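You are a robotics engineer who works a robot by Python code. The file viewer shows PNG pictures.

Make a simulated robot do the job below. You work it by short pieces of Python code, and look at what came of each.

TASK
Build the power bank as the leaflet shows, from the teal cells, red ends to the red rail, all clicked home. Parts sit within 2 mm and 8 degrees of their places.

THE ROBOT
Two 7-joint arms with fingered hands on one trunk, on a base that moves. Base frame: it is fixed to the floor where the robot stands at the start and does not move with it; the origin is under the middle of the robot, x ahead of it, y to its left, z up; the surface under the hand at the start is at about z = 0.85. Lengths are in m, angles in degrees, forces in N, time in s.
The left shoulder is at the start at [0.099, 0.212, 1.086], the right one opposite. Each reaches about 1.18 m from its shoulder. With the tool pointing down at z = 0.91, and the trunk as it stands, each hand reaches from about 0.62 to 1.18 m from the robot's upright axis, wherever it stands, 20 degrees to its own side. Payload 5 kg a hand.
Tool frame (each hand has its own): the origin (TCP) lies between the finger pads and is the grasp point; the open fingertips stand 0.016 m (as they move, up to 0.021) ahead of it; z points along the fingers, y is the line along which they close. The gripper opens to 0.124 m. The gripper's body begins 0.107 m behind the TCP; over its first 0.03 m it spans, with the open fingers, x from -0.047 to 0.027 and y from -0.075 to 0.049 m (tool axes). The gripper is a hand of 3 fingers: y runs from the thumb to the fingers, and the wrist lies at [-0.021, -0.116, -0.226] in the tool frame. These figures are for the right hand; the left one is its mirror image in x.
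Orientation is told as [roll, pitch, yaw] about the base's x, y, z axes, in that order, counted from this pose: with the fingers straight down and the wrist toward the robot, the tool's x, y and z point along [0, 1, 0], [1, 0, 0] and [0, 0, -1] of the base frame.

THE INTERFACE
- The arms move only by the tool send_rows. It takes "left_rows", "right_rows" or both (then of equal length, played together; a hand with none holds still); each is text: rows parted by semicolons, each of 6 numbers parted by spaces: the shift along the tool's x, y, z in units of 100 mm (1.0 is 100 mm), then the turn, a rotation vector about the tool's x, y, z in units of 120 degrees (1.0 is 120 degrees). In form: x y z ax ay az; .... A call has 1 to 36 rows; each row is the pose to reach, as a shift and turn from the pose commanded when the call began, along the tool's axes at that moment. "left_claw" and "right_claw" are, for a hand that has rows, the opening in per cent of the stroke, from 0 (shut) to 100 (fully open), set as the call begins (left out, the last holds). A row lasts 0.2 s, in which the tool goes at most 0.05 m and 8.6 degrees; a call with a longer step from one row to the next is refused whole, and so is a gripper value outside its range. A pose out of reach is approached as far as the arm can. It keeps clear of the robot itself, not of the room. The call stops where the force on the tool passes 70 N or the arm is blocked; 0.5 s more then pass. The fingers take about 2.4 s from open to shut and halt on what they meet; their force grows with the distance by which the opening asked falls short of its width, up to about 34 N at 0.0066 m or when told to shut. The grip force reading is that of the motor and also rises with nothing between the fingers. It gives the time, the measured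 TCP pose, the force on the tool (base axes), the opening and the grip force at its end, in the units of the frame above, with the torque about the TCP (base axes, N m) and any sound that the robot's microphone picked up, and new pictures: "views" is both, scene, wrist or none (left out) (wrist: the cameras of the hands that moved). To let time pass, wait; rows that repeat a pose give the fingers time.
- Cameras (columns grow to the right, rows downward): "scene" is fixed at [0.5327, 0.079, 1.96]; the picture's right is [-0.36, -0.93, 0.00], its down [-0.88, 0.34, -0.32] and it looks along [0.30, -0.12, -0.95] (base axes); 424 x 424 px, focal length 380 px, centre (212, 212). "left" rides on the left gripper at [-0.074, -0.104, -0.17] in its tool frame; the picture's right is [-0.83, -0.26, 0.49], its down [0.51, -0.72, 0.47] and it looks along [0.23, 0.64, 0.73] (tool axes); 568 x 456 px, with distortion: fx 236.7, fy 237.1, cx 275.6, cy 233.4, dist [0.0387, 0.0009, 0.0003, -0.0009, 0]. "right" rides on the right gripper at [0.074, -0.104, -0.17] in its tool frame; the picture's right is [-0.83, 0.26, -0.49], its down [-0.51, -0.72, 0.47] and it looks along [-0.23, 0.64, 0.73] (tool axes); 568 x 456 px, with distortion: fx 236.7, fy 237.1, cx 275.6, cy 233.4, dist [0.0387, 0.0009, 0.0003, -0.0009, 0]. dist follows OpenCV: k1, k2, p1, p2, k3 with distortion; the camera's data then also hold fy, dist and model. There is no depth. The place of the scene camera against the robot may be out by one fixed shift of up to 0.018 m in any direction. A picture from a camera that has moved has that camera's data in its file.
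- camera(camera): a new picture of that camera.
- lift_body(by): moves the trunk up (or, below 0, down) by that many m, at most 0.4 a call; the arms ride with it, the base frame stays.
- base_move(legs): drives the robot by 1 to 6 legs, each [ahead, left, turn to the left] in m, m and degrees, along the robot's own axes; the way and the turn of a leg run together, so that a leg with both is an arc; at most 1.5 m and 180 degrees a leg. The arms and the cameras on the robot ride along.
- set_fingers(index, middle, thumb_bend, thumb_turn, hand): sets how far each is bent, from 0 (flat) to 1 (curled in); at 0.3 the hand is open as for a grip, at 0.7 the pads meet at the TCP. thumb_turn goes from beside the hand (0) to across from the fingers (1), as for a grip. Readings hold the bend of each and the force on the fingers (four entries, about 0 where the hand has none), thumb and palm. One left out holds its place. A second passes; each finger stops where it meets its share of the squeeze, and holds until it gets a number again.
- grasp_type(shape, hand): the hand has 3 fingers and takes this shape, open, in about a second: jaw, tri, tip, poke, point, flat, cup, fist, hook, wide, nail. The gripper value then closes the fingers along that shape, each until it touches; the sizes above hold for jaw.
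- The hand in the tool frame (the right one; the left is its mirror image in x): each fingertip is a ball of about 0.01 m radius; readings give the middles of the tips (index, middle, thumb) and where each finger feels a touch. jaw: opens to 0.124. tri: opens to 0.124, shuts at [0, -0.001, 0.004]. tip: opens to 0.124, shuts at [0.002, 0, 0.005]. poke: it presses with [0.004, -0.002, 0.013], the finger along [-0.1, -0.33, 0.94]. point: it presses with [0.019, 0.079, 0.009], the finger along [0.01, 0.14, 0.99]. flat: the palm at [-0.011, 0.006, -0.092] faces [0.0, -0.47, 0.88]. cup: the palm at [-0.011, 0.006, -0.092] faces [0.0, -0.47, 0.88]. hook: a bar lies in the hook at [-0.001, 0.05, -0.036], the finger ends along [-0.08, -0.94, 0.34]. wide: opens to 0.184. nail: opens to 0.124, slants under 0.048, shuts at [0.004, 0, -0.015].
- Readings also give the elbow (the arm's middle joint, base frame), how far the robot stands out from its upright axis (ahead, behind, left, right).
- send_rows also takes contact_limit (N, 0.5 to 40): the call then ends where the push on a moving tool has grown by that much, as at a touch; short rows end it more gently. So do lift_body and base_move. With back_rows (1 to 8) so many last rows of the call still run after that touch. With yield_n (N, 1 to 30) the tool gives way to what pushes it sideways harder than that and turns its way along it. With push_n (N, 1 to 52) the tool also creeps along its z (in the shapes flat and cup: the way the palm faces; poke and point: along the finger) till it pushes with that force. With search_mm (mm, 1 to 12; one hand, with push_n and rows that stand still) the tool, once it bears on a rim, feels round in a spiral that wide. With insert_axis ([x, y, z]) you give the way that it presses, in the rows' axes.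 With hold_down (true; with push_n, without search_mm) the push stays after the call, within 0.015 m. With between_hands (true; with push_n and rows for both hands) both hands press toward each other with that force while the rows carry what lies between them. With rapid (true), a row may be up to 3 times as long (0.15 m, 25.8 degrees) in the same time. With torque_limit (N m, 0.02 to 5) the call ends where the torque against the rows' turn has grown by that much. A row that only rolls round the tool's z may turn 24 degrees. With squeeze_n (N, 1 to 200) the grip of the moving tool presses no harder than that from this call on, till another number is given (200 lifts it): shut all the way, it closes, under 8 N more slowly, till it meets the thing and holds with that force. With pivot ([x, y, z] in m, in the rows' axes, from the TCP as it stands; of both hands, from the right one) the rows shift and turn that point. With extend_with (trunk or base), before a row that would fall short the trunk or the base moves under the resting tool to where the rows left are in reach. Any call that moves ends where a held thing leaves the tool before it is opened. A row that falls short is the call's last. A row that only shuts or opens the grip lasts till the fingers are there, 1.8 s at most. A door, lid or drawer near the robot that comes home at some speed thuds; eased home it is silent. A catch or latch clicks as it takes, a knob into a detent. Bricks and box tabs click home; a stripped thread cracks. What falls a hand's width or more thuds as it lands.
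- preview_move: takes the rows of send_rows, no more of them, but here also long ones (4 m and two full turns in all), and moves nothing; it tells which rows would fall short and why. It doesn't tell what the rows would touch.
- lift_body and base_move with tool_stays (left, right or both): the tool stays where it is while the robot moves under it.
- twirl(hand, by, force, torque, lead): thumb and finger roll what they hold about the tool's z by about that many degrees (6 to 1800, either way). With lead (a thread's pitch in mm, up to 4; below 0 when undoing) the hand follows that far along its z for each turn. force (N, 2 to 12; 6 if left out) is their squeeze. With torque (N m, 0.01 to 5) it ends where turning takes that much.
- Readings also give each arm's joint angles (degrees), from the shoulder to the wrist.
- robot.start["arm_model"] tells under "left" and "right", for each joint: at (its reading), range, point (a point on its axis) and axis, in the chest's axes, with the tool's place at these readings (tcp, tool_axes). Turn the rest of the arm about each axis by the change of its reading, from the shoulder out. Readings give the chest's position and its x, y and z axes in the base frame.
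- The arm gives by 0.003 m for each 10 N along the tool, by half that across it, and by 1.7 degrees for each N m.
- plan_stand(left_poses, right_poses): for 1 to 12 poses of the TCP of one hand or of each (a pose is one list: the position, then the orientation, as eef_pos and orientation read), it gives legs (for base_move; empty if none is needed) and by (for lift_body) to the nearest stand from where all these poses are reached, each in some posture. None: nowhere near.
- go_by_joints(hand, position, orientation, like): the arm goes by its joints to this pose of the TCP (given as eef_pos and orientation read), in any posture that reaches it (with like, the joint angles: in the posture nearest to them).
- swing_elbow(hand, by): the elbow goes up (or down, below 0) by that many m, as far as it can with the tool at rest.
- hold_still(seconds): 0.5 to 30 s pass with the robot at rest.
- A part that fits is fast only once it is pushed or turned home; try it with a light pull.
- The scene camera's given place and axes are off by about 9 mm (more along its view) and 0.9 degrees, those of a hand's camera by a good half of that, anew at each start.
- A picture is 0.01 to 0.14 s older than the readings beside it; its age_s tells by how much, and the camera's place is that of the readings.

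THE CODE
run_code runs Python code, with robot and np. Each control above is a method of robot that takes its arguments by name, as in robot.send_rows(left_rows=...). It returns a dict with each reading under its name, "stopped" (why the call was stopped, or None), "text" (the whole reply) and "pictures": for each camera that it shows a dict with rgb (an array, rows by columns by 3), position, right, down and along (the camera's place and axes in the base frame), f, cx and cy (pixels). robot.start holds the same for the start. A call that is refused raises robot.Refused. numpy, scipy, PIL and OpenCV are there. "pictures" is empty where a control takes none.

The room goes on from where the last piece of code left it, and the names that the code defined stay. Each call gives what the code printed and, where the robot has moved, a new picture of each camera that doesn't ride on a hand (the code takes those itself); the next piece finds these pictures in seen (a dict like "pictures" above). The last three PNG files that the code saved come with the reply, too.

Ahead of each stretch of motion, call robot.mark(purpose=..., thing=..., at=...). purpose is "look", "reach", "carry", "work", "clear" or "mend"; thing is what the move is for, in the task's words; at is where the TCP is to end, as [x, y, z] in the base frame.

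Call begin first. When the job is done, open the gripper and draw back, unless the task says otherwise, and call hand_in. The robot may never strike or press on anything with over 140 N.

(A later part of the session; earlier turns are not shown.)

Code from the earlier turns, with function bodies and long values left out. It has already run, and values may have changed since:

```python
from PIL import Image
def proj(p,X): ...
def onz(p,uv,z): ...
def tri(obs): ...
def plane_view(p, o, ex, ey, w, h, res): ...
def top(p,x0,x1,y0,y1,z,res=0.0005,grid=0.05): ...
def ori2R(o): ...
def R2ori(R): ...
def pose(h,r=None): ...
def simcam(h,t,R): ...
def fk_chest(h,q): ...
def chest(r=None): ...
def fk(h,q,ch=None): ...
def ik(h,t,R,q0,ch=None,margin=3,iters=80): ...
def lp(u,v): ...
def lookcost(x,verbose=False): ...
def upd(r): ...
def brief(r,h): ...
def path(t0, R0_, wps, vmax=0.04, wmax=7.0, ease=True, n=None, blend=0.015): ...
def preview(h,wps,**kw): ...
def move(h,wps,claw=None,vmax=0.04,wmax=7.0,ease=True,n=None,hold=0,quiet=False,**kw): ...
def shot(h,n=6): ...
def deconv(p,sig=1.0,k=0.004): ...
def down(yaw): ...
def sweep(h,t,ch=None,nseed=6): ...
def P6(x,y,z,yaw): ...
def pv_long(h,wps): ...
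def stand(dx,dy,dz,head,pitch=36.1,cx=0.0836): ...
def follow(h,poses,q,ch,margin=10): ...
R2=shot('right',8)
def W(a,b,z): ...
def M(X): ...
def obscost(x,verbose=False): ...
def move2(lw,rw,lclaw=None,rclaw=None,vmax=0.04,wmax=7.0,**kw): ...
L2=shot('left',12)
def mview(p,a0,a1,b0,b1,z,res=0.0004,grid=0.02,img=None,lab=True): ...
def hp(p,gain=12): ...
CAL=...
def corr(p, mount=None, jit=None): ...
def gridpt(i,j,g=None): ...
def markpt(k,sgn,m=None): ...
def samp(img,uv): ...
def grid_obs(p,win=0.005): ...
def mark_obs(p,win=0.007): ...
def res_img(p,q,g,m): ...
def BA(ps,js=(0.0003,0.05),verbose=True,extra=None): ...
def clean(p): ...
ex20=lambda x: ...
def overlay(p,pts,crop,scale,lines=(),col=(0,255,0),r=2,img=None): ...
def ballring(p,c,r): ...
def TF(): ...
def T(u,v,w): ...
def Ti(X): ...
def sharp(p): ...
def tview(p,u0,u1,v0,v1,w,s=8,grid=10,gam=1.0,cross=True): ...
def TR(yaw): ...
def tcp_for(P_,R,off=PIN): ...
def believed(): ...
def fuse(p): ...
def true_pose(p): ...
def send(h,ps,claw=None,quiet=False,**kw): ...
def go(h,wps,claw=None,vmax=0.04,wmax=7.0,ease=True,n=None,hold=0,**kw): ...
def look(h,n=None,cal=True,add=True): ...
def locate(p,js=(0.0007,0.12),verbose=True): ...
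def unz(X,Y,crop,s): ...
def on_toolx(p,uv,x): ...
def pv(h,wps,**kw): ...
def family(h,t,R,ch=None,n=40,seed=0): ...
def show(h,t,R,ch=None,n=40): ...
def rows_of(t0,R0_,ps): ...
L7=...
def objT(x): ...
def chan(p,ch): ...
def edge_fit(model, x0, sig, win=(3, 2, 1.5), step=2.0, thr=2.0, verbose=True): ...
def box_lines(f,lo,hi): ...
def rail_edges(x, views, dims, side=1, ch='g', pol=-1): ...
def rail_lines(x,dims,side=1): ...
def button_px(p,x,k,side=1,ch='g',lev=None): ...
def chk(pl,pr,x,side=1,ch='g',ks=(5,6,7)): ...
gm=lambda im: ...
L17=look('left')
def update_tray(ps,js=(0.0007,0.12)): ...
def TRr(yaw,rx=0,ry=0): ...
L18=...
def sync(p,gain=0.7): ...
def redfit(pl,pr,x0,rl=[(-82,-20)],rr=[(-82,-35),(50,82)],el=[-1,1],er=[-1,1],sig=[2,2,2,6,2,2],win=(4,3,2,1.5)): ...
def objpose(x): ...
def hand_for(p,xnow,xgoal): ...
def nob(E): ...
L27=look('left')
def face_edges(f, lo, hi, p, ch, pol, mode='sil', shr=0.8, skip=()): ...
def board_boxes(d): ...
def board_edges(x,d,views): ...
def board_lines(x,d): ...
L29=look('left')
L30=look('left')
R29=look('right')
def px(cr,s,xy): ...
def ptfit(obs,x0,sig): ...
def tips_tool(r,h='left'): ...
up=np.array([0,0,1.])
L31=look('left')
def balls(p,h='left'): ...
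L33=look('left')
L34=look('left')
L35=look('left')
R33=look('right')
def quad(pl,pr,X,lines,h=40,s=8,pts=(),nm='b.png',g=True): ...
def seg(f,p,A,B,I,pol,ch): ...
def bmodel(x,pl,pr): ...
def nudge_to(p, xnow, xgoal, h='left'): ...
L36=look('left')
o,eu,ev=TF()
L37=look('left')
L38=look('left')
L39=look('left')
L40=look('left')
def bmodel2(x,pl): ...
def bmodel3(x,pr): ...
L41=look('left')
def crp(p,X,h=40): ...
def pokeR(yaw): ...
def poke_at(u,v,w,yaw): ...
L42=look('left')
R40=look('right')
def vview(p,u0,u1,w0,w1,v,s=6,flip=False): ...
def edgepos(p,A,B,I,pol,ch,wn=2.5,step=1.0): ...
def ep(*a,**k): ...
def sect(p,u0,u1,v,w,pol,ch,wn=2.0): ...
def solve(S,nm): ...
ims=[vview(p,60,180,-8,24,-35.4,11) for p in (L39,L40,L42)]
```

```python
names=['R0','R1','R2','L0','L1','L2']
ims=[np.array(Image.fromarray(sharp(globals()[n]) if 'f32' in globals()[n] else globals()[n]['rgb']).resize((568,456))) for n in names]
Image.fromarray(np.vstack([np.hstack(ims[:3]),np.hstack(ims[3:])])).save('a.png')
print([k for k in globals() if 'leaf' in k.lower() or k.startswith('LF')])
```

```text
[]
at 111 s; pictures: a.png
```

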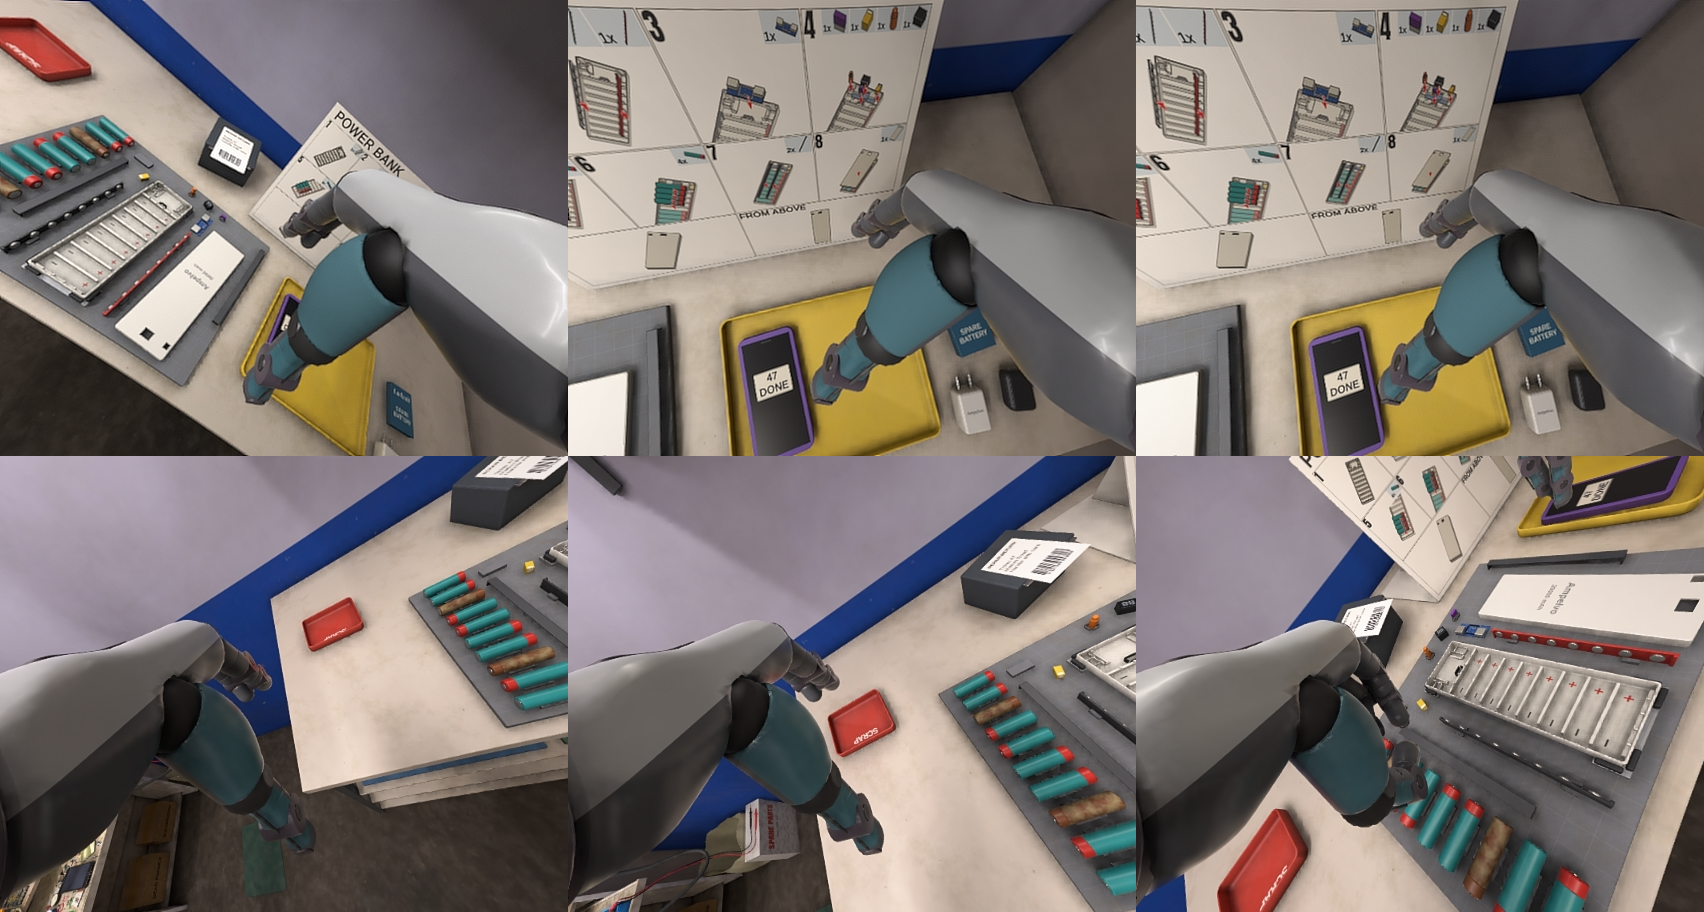

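```python
im=Image.fromarray(sharp(R2))
a=im.crop((0,0,130,160)).resize((780,960),Image.BICUBIC); b=im.crop((250,0,370,140)).resize((823,960),Image.BICUBIC)
Image.fromarray(np.hstack([np.array(a),np.array(b)])).save('a.png')
im=Image.fromarray(L30['rgb']); a=im.crop((110,0,210,90)).resize((1000,900),Image.BICUBIC); a.save('b.png')
```

```text
at 111 s; pictures: a.png, b.png
```

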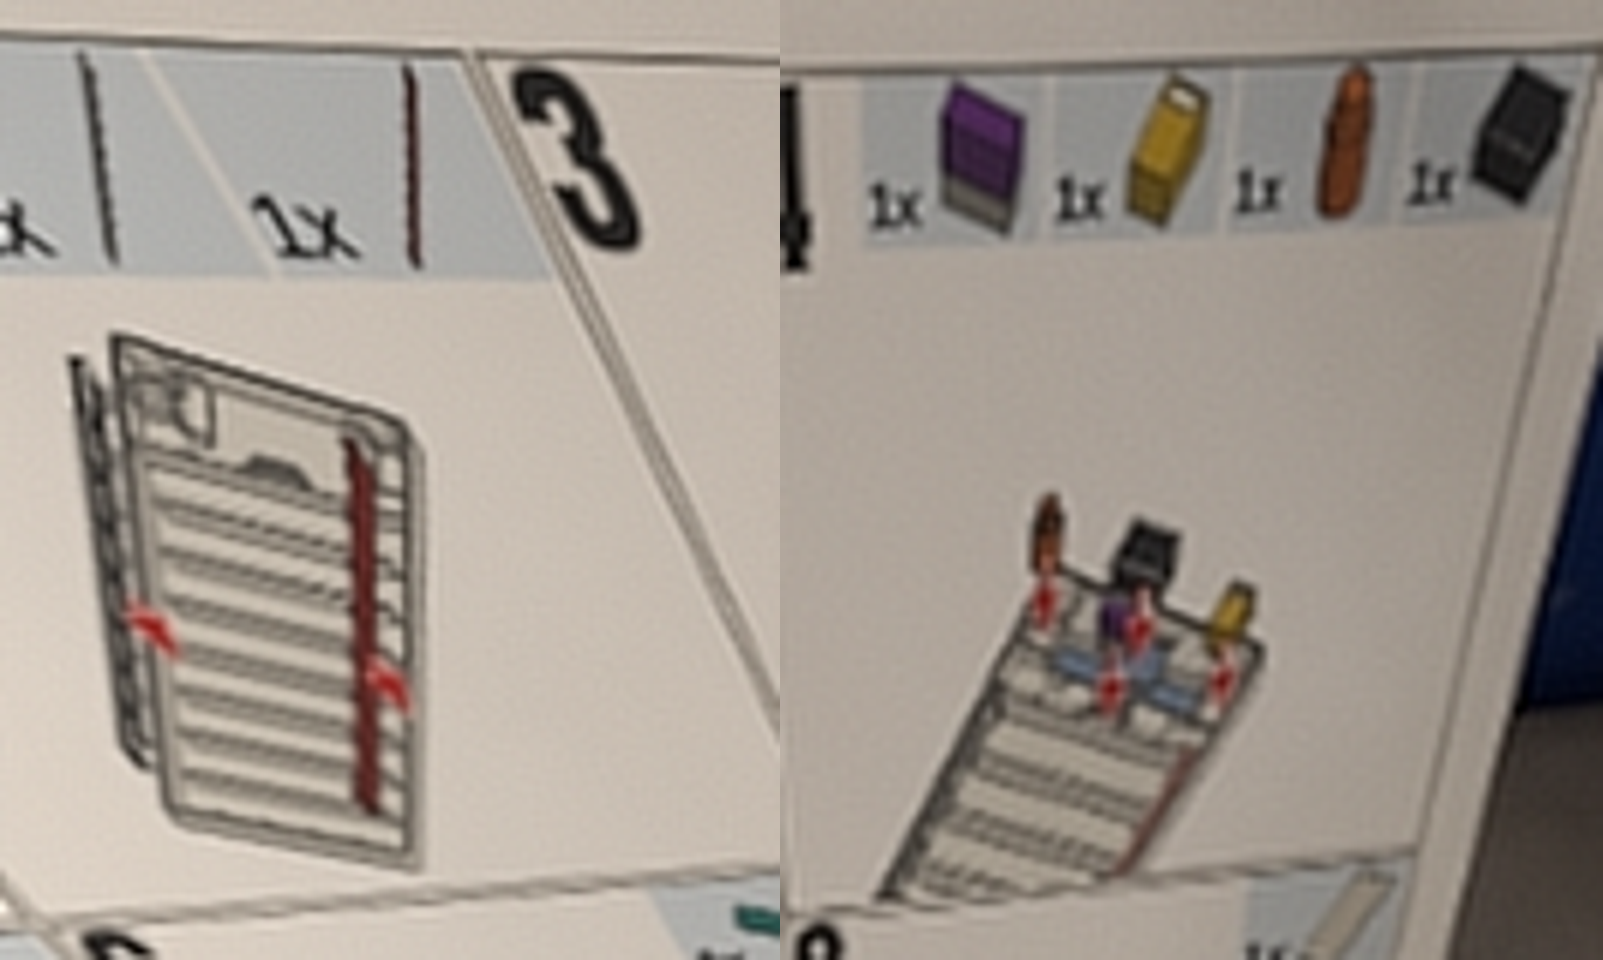

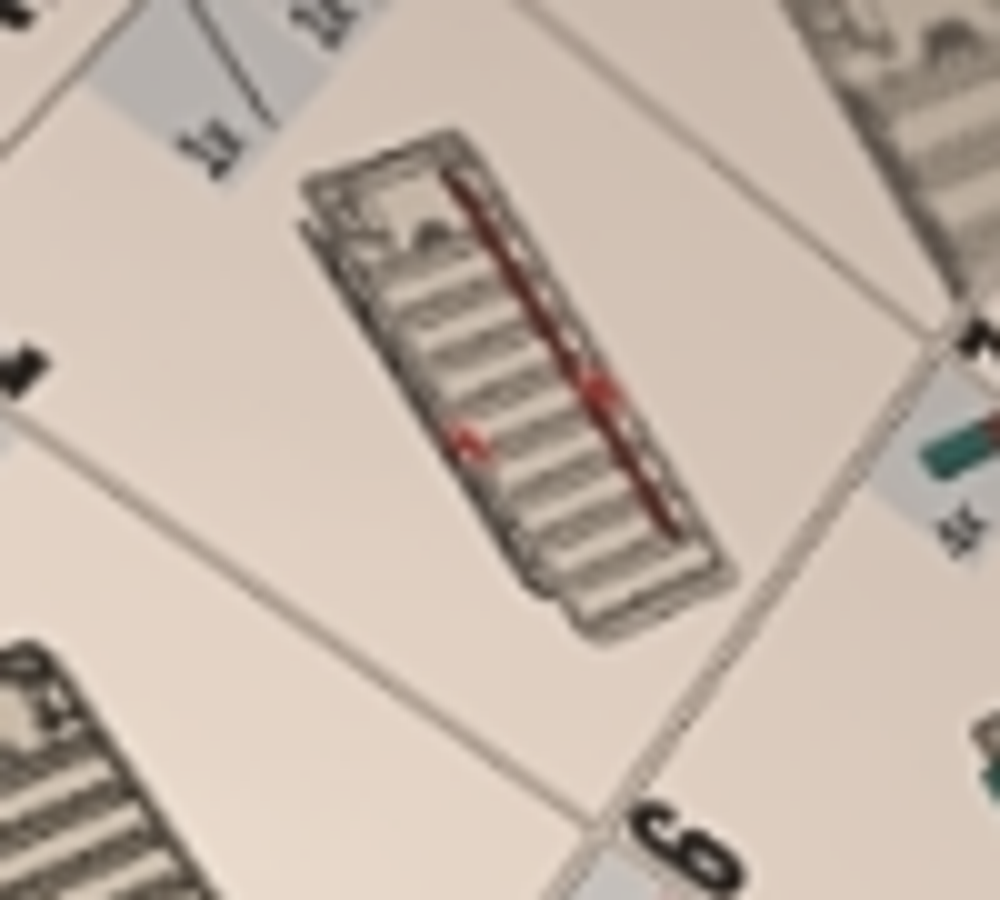

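```python
def multi(ps,X,lines=(),h=20,s=12,nm='a.png',pts=(),g=True,both=True,cols=4):
    f=gm if g else (lambda a:a)
    rows=[]
    for i in range(0,len(ps),cols):
        pp=ps[i:i+cols]; pad=[np.zeros((2*h*s,2*h*s,3),np.uint8)]*((cols-len(pp)) if len(ps)>cols else 0)
        rows.append(np.hstack([overlay(corr(p),pts,crp(p,X,h),s,lines,img=f(sharp(p))) for p in pp]+pad))
        if both and (len(lines) or len(pts)): rows.append(np.hstack([overlay(corr(p),[],crp(p,X,h),s,[],img=f(sharp(p))) for p in pp]+pad))
    Image.fromarray(np.vstack(rows)).save(nm)
multi([L31,L34,L35,L39,L2,L7,L17,R40],T(243,-57,0),h=16,s=12,nm='a.png')
multi([L31,L34,L35,L39,L30,L7,L17,R40],T(241,-97,0),h=14,s=14,nm='b.png')
multi([L27,L29,L35,L39,L2,L7,L17,R40],T(243,-17,2),h=16,s=12,nm='c.png')
```

```text
at 111 s; pictures: a.png, b.png, c.png
```

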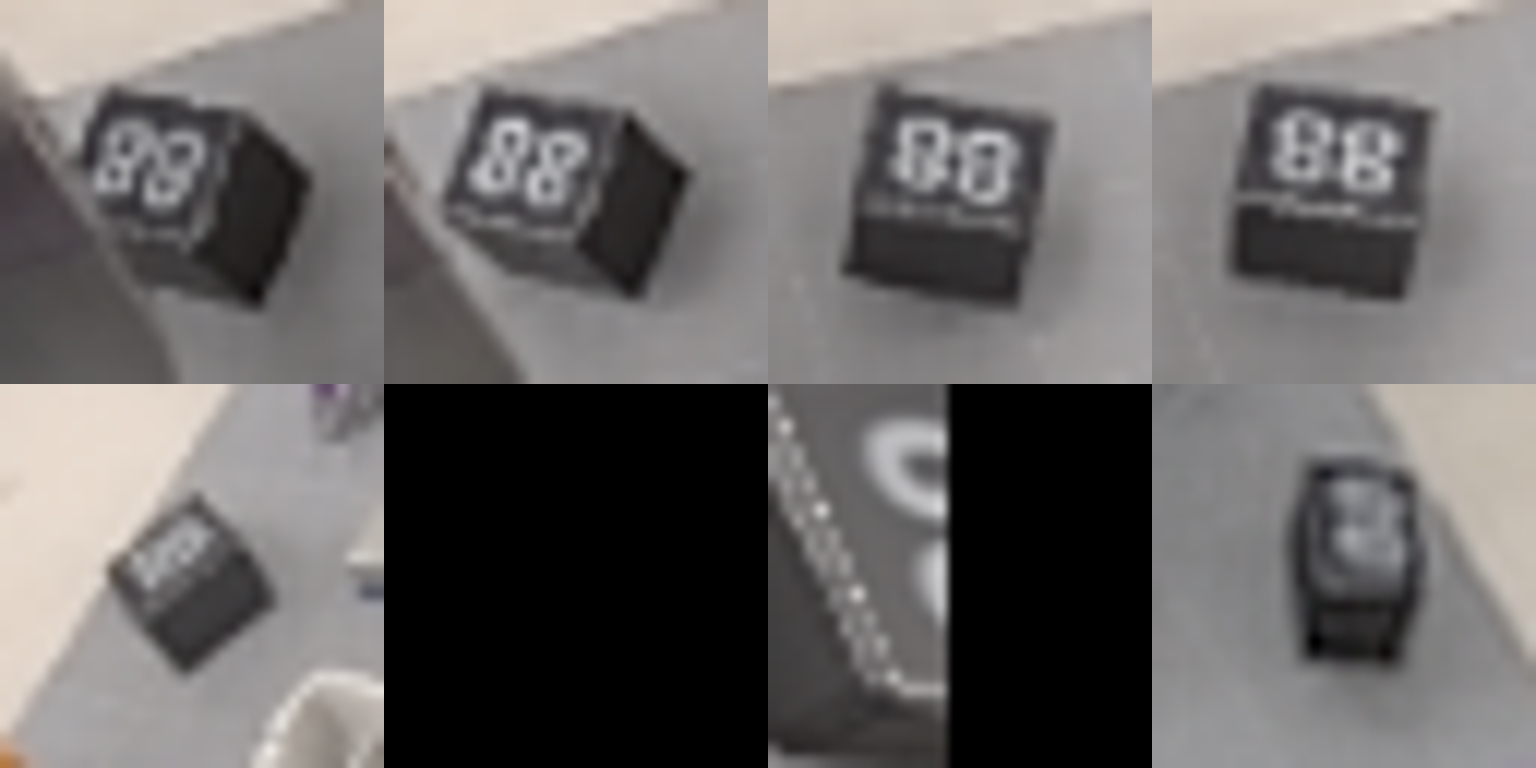

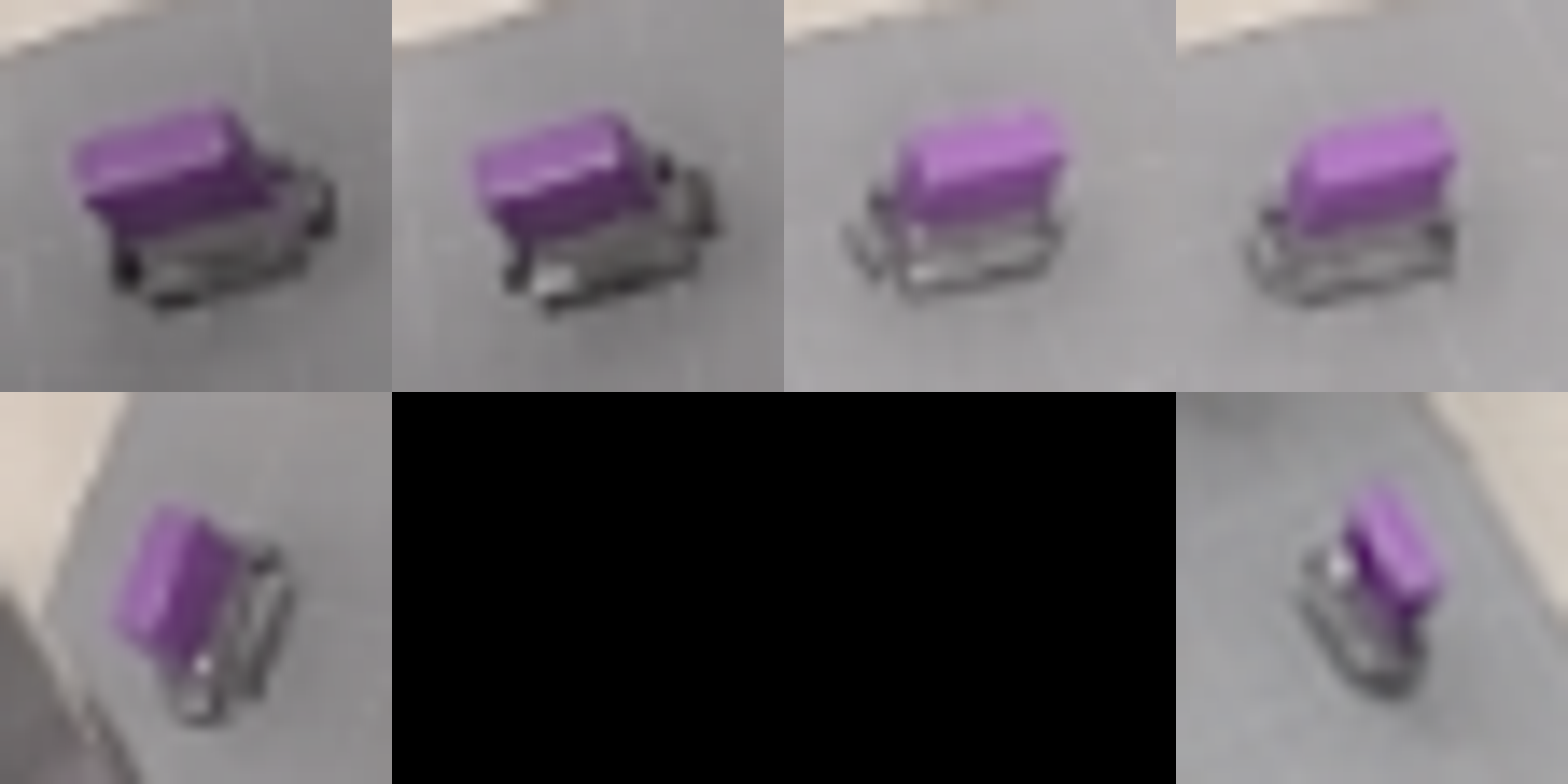

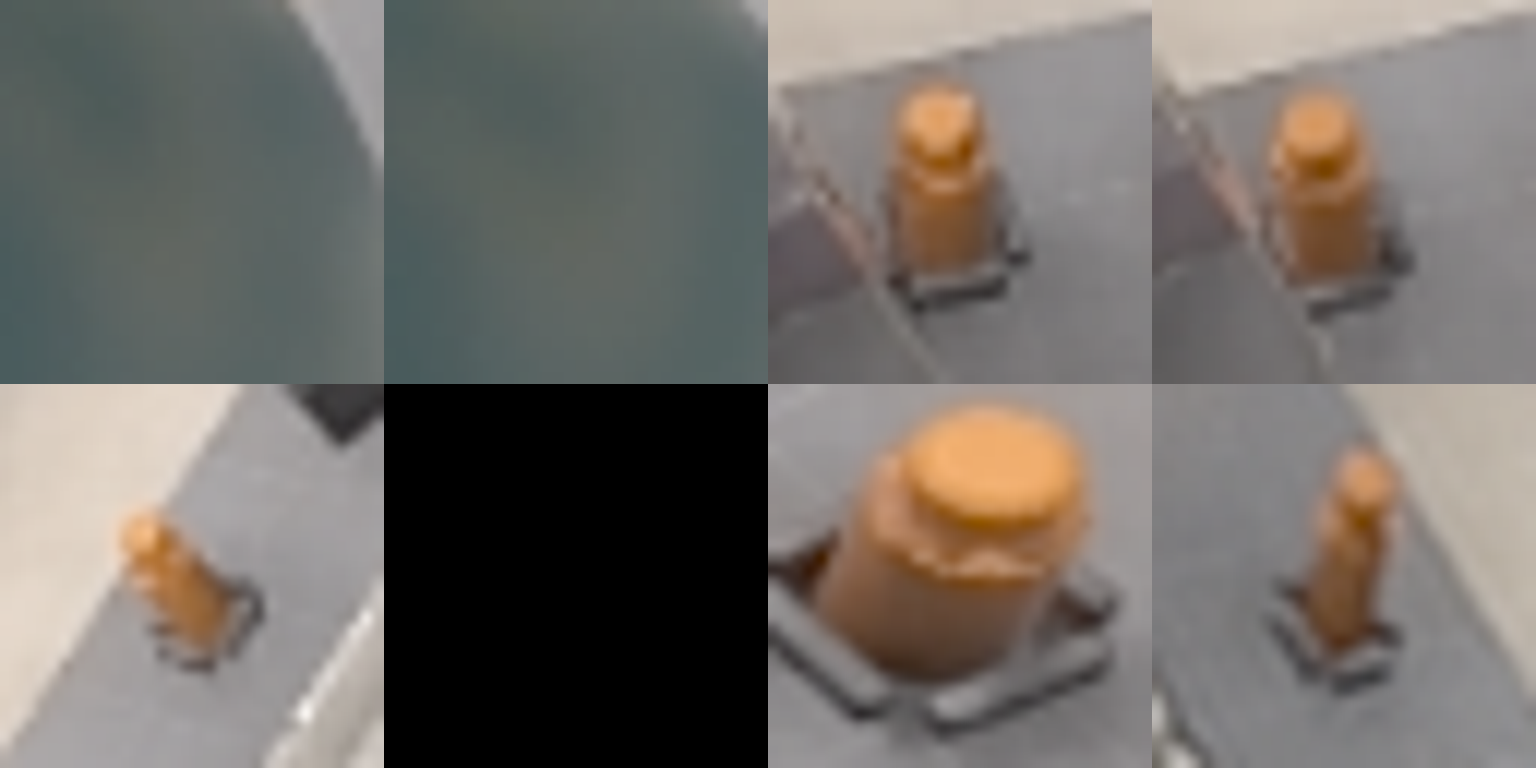

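```python
def boxE(x,d,p,ch,pol,skip=(),z0=0.,mode='sil'):
    return face_edges(objT(x),(-d[0]/2,-d[1]/2,z0),(d[0]/2,d[1]/2,d[2]),p,ch,pol,mode,skip=skip)
def boxL(x,d,z0=0.): return box_lines(objT(x),(-d[0]/2,-d[1]/2,z0),(d[0]/2,d[1]/2,d[2]))
# display
y=edge_fit(lambda y:sum([boxE([y[0],y[1],-8,0,0,y[2]],y[3:6],p,'g',-1) for p in (L34,L35,L39,L2,L18,R40)],[]),[243.3,-55.9,-25,12,16,13.5],[2,2,5,1,1,1],win=(2.5,1.5,1.2))
XD=np.array([y[0],y[1],-8,0,0,y[2]]); DD=y[3:6]
multi([L34,L35,L2,R40],T(243,-57,0),boxL(XD,DD),h=16,s=12,nm='a.png')
# fuse: purple part only
y=edge_fit(lambda y:sum([boxE([y[0],y[1],-8,0,0,y[2]],y[3:6],p,'pur',1,z0=y[6]) for p in (L31,L34,L35,L39,L30,R40)],[]),[241,-97,0,4,11,15,6],[2,2,8,1,1,2,2],win=(3,2,1.5,1.2))
XF=np.array([y[0],y[1],-8,0,0,y[2]]); DF=y[3:6]; ZF=y[6]
multi([L34,L35,L30,R40],T(241,-97,0),boxL(XF,DF,ZF),h=14,s=14,nm='b.png')
multi([L40,L42,L30,L7,L17,L2,R40,R29],T(203,62,-4),h=16,s=12,nm='c.png',g=False)
```

```text
x [244.26 -55.44 -26.9   13.17  16.61  13.83] 
sd [0.06 0.05 0.43 0.11 0.1  0.12]
76:5/0.41 76:5/-0.05 76:5/-0.23 76:6/-0.04 76:3/-0.22 76:3/-0.01 79:4/-0.03 79:4/-0.20 79:7/-0.09 79:7/-0.02 79:3/0.12 79:3/0.01 87:4/0.15 87:4/-0.30 87:7/0.01 87:7/-0.05 87:3/0.01 87:3/-0.33 6:2/-0.54 6:2/0.71 6:5/0.09 6:5/-0.25 6:3/-0.58 6:3/0.67 42:3/-1.09 42:3/1.31 42:8/0.02 42:9/0.15 42:5/1.08 42:5/-1.22 94:4/0.50 94:4/-0.07 94:5/0.27 94:5/-0.19 94:3/0.01 94:3/0.36
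x [241.81 -96.09  -1.42   3.62  10.75  15.58   6.43] 
sd [0.09 0.06 1.03 0.19 0.12 0.19 0.23]
71:1/-1.18 71:1/-0.06 71:4/-0.16 71:4/0.03 71:2/-0.13 71:2/-0.01 76:1/0.12 76:1/0.02 76:4/-0.02 76:4/0.03 76:2/0.05 76:2/0.06 79:1/-0.05 79:1/0.13 79:4/0.03 79:4/-0.01 79:2/0.01 79:2/-0.09 87:1/0.01 87:1/-0.19 87:4/0.15 87:4/-0.01 87:2/-0.01 87:2/-0.07 69:1/-0.06 69:1/-0.07 69:4/-0.07 69:4/0.02 69:2/-0.28 69:2/0.06 94:1/1.02 94:1/0.28 94:2/0.50 94:3/-0.13 94:2/0.41 94:2/0.26
at 111 s; pictures: a.png, b.png, c.png
```

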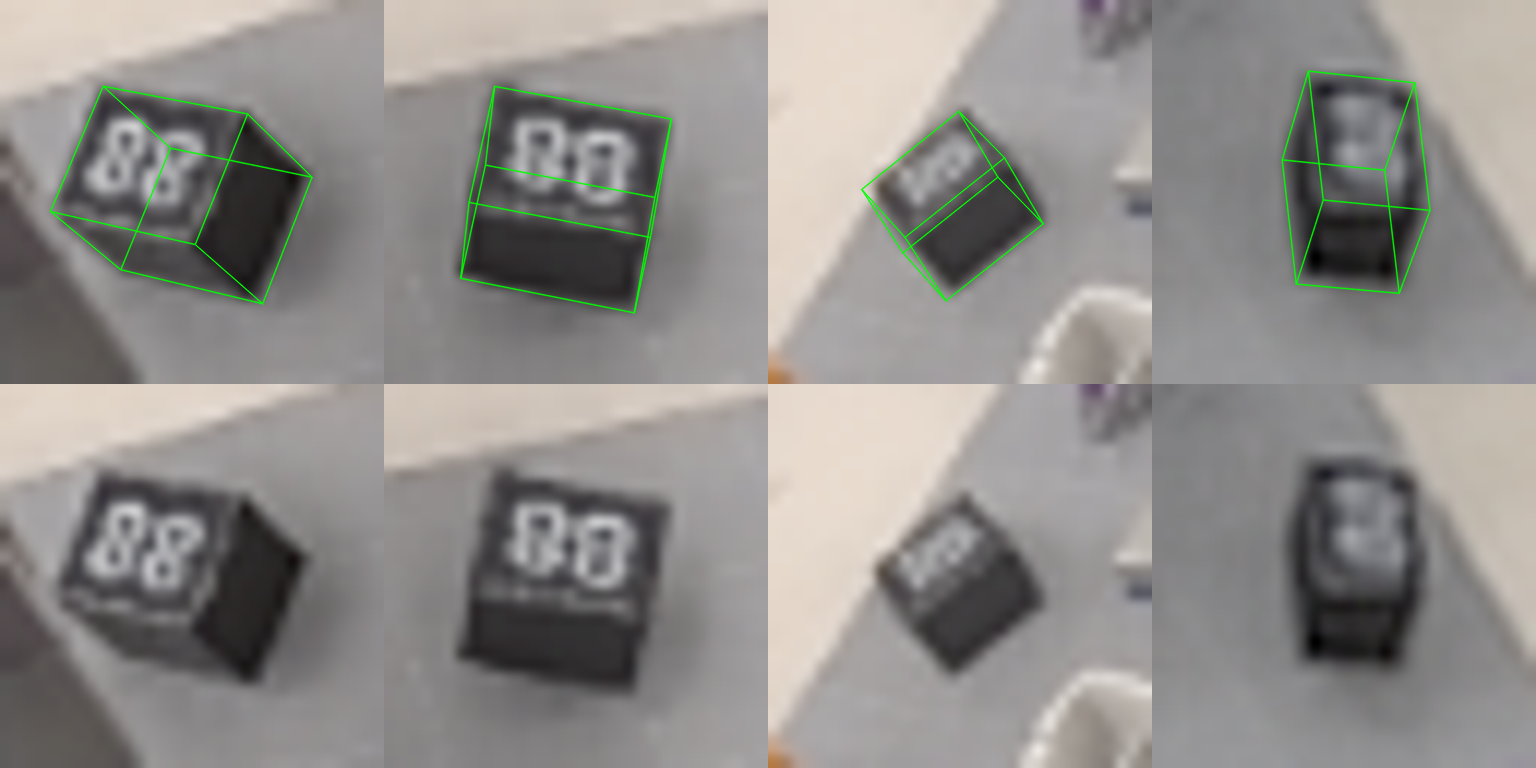

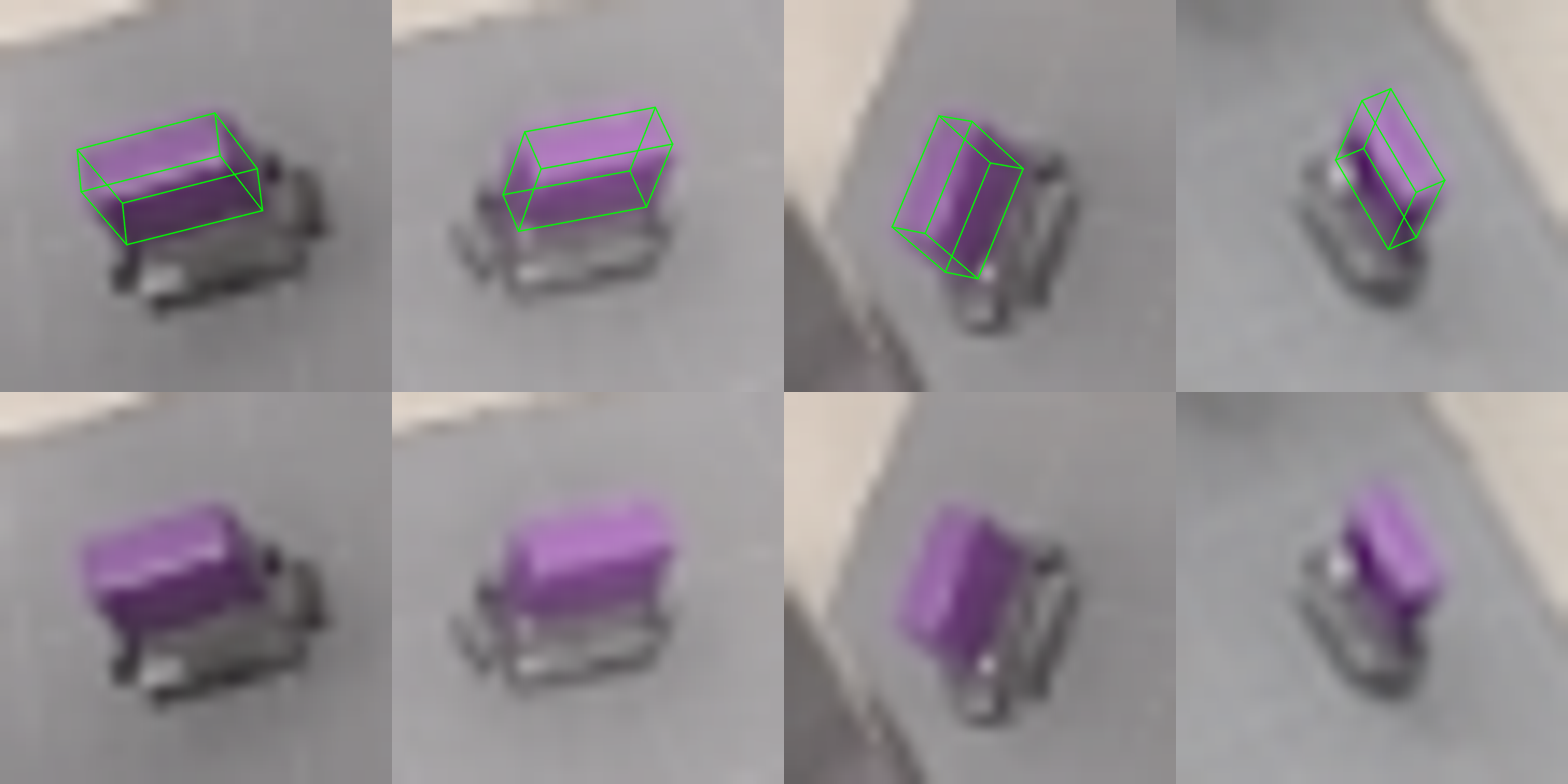

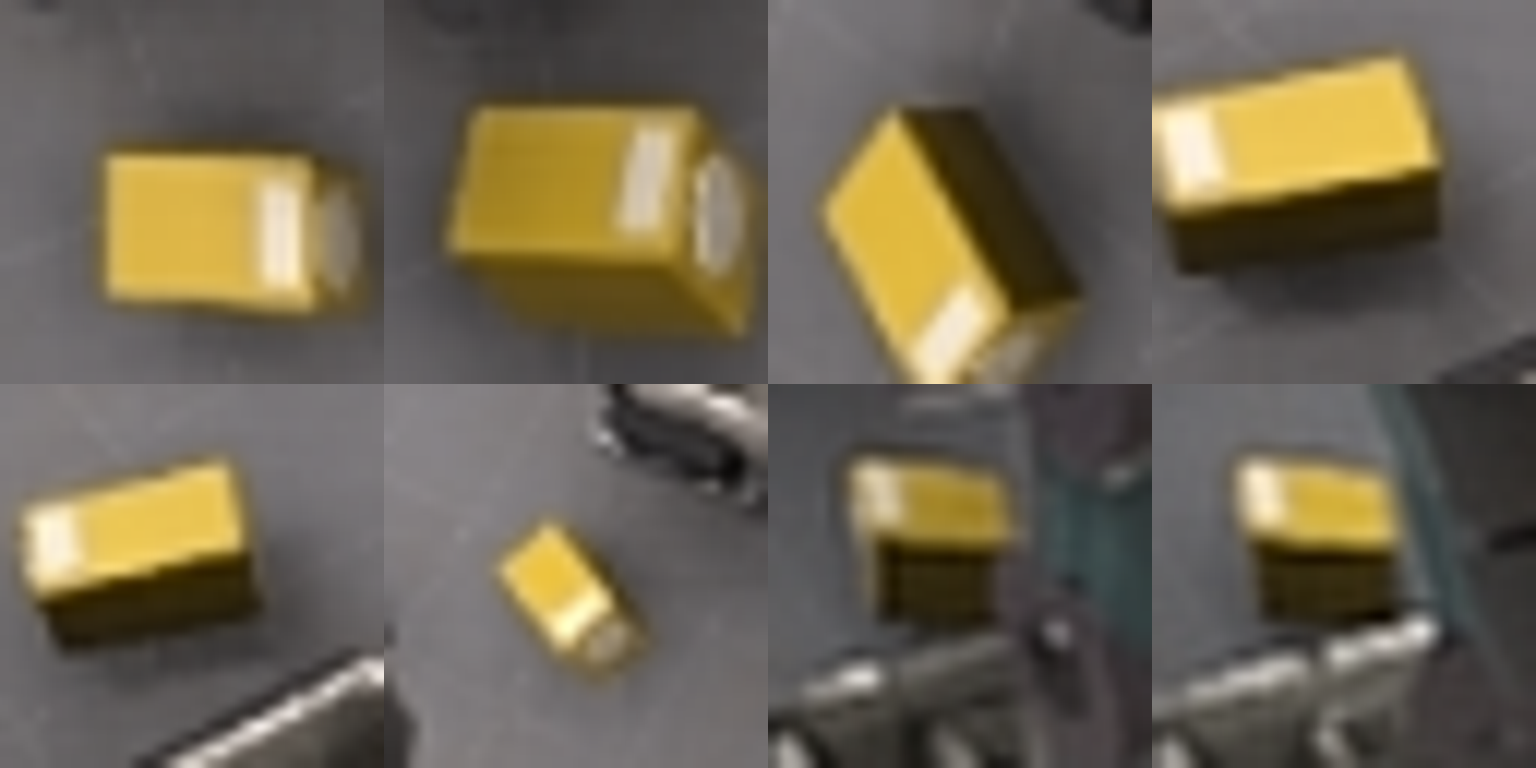

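```python
y=edge_fit(lambda y:sum([boxE([y[0],y[1],-8,0,0,y[2]],y[3:6],p,'g',-1) for p in (L34,L35,L39,L36,R40)],[]),[243.3,-55.9,-25,12,16,13.5],[2,2,5,1,1,1],win=(2.5,1.5,1.2))
XD=np.array([y[0],y[1],-8,0,0,y[2]]); DD=y[3:6]
y=edge_fit(lambda y:sum([boxE([y[0],y[1],-8,0,0,y[2]],y[3:6],p,'yel',1) for p in (L40,L42,L30,L7,L17)],[]),[200,62,160,16,8.5,9],[3,3,15,1,1,1],win=(6,4,3,2,1.5,1.2))
XL=np.array([y[0],y[1],-8,0,0,y[2]]); DL=y[3:6]
multi([L40,L42,L30,L17],T(*XL[:2],-4),boxL(XL,DL),h=16,s=12,nm='a.png')
def cylE(x,r,z0,z1,p,ch,pol,top=False,bot=False,sides=(1,-1)):
    f=objT(x); a,A=objpose(x); c=A.T@(corr(p)['position']-a); ph=np.arctan2(c[1],c[0]); E=[]
    P_=lambda t,z:np.array([r*np.cos(t),r*np.sin(t),z])
    for s in sides:
        t=ph+s*np.pi/2; E.append(seg(f,p,P_(t,z0),P_(t,z1),-P_(t,0)*.2,pol,ch))
    if top is not False:
        for t in ph+np.pi+np.radians([-50,-25,0,25,50]): E.append(seg(f,p,P_(t-.12,top),P_(t+.12,top),-P_(t,0)*.2,pol,ch))
    if bot is not False:
        for t in ph+np.radians([-50,-25,0,25,50]): E.append(seg(f,p,P_(t-.12,bot),P_(t+.12,bot),-P_(t,0)*.2,pol,ch))
    return E
def cylL(x,r,z0,z1):
    f=objT(x); t=np.linspace(0,2*np.pi,17)
    return [f(np.c_[r*np.cos(t),r*np.sin(t),t*0+z]) for z in (z0,z1)]
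def pinE(x,d,p,z0=6,bot=False): return cylE(x,d[0],z0,d[1]-1,p,'red',1,bot=bot)+cylE(x,d[2],d[3]-1.5,d[3],p,'red',1,top=d[3],sides=())
y=edge_fit(lambda y:sum([pinE([y[0],y[1],-8,0,0,0],[y[2],16,y[3],y[4]],p) for p in (L35,L36,L39,L17,L2,R40,R33)],[]),[243,-17,4.2,3,21],[3,3,1,0.5,2],win=(4,3,2,1.5,1.2),step=1.5)
XP=np.array([y[0],y[1],-8,0,0,0]); DP=np.array([y[2],16.5,y[3],y[4]])
pinL=lambda x:cylL(x,DP[0],0,DP[1])+cylL(x,DP[2],DP[1],DP[3])
multi([L35,L17,L2,R40],T(*XP[:2],2),pinL(XP),h=18,s=10,nm='b.png')
```

```text
x [244.41 -55.26 -26.56  13.23  16.7   13.8 ] 
sd [0.06 0.04 0.39 0.11 0.08 0.15]
76:5/0.26 76:5/0.12 76:6/-0.20 76:6/0.02 76:3/-0.12 76:3/0.01 79:4/-0.19 79:4/0.05 79:7/-0.13 79:7/0.05 79:3/-0.01 79:3/0.22 87:4/-0.02 87:4/-0.05 87:7/0.01 87:7/-0.01 87:3/-0.13 87:3/-0.12 81:4/-0.10 81:4/-0.13 81:7/0.08 81:7/-0.08 81:3/-0.08 81:3/-0.04 94:4/0.39 94:4/0.08 94:5/0.24 94:5/-0.15 94:3/0.08 94:3/0.39
x [200.62  65.09 157.79  15.78   8.47  10.91] 
sd [0.03 0.03 0.32 0.06 0.06 0.08]
89:8/-0.29 89:8/-0.45 89:5/-0.02 89:5/-0.34 89:2/-0.28 89:2/-0.34 93:8/0.11 93:8/0.02 93:5/0.10 93:5/0.01 93:4/0.32 93:4/-0.08 69:9/0.05 69:9/0.21 69:4/-0.43 69:4/0.35 69:3/0.02 69:3/0.92 15:10/0.15 15:10/0.05 15:4/0.01 15:4/0.12 15:3/-0.15 15:3/-0.34 40:8/0.10 40:8/0.39 40:3/-0.06 40:3/-0.66 40:3/0.05 40:3/0.16
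x [243.72 -15.15   4.26   3.46  22.1 ] 
sd [0.08 0.05 0.04 0.15 0.24]
79:3/0.09 79:3/0.13 79:1/-0.12 79:1/-0.16 79:1/-0.08 79:1/0.03 79:1/0.17 81:3/-0.09 81:3/-0.30 81:1/-0.13 81:1/-0.16 81:1/-0.07 81:1/0.06 81:1/0.15 87:3/-0.09 87:3/0.15 87:1/-0.08 87:1/-0.13 87:1/-0.10 87:1/0.00 87:1/0.15 40:4/0.02 40:4/0.03 40:1/0.01 40:1/-0.15 40:1/-0.12 40:1/-0.16 40:1/0.14 6:3/0.42 6:3/-0.12 6:1/0.25 6:1/0.02 6:1/-0.02 6:1/0.05 6:1/0.21 94:4/0.17 94:4/-0.07 94:1/0.03 94:1/-0.02 94:1/-0.05 94:1/0.05 94:1/0.25 80:4/0.19 80:4/-0.07 80:1/0.02 80:1/-0.03 80:1/-0.04 80:1/0.11 80:1/0.32
at 111 s; pictures: a.png, b.png
```

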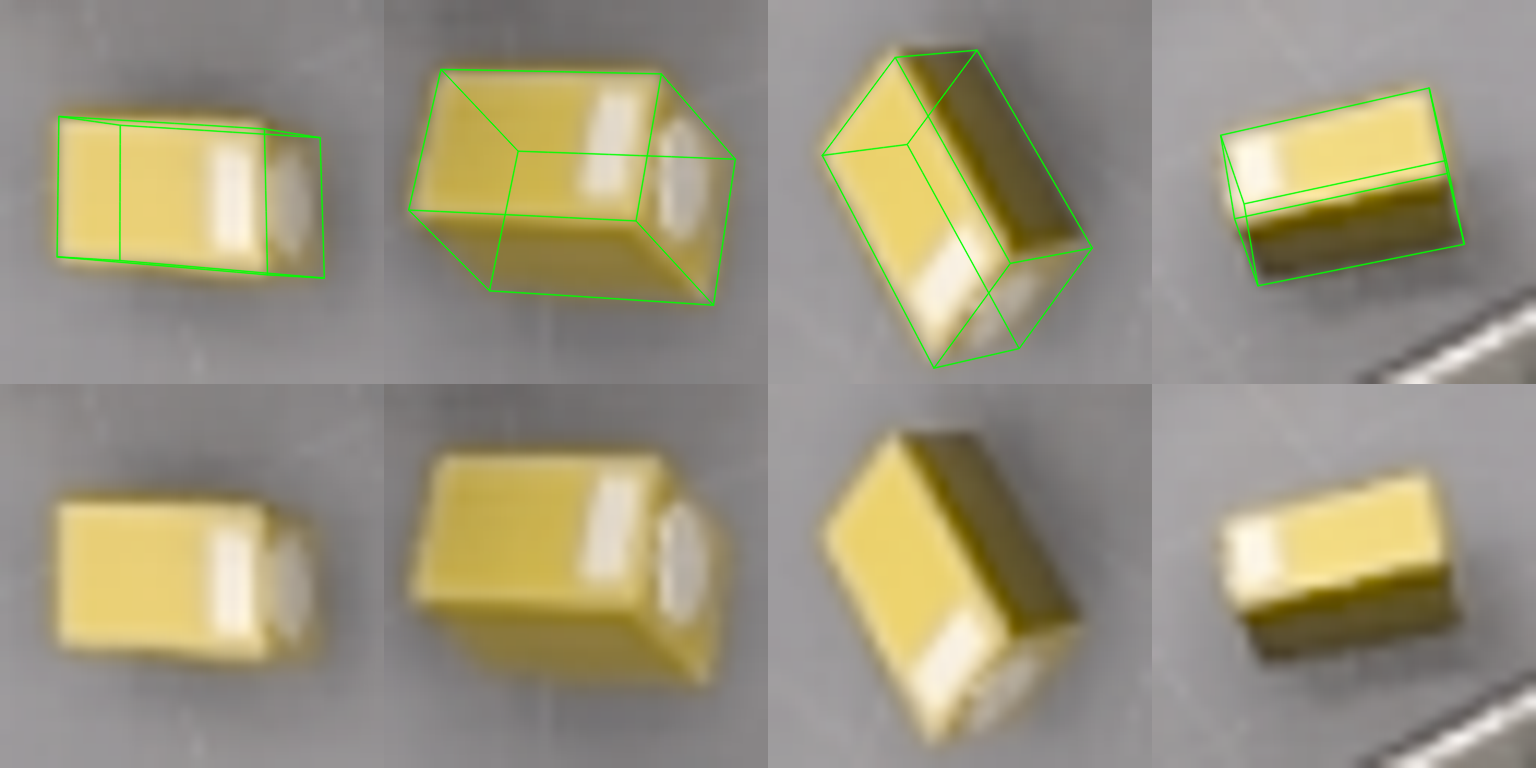

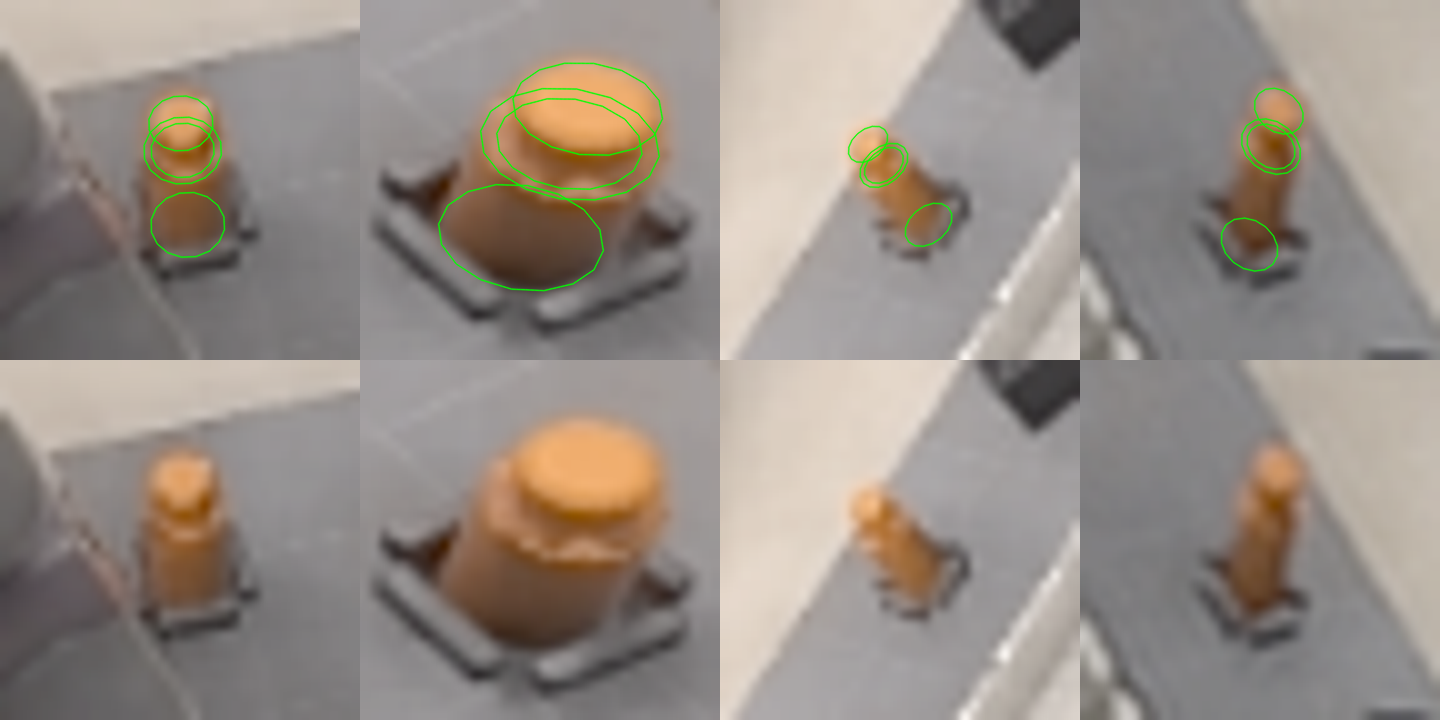

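```python
print(CAL['marks'])
import copy
def marks_res(p):
    m=p['m']; print(p['id'],len(m),m[:2])
marks_res(L40)
```

```text
[-0.0965  0.0006  0.0222  0.0243  0.0243  0.003   0.8676]
89 8 [[  0.       1.     464.728  180.5257]
 [  1.       1.     439.0895 194.4527]]
at 111 s; pictures: none, as the robot has not moved
```

```python
Wp={k:T(*globals()[k][:3]) for k in ('XD','XF','XL','XP')}; a0=CAL['marks'][5]
update_tray([L30,L35,L36,L37,L38,L39,L40,L41,L42])
for k,X in Wp.items(): globals()[k][:3]=Ti(X); globals()[k][5]-=np.degrees(CAL['marks'][5]-a0); print(k,np.round(globals()[k],2))
def rect(u,v,du,dv,w): return T(np.array([u-du/2,u+du/2,u+du/2,u-du/2,u-du/2]),np.array([v-dv/2,v-dv/2,v+dv/2,v+dv/2,v-dv/2]),np.full(5,w))
Image.fromarray(np.vstack([tview(p,162,212,-42,42,5.5,s=10,cross=False,grid=5) for p in (L30,L40)])).save('a.png')
Image.fromarray(np.vstack([tview(p,162,212,-42,42,5.5,s=10,cross=False,grid=5) for p in (L39,L42)])).save('b.png')
Image.fromarray(np.vstack([tview(p,162,212,-42,42,5.5,s=10,cross=False,grid=5) for p in (L17,L7)])).save('c.png')
```

```text
tray change [-0.1971  0.5977 -1.7074]
XD [244.7  -55.61  -8.     0.     0.   -26.46]
XF [242.17 -96.44  -8.     0.     0.    -1.33]
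XL [200.7   64.67  -8.     0.     0.   157.89]
XP [243.94 -15.5   -8.     0.     0.     0.1 ]
at 111 s; pictures: a.png, b.png, c.png
```

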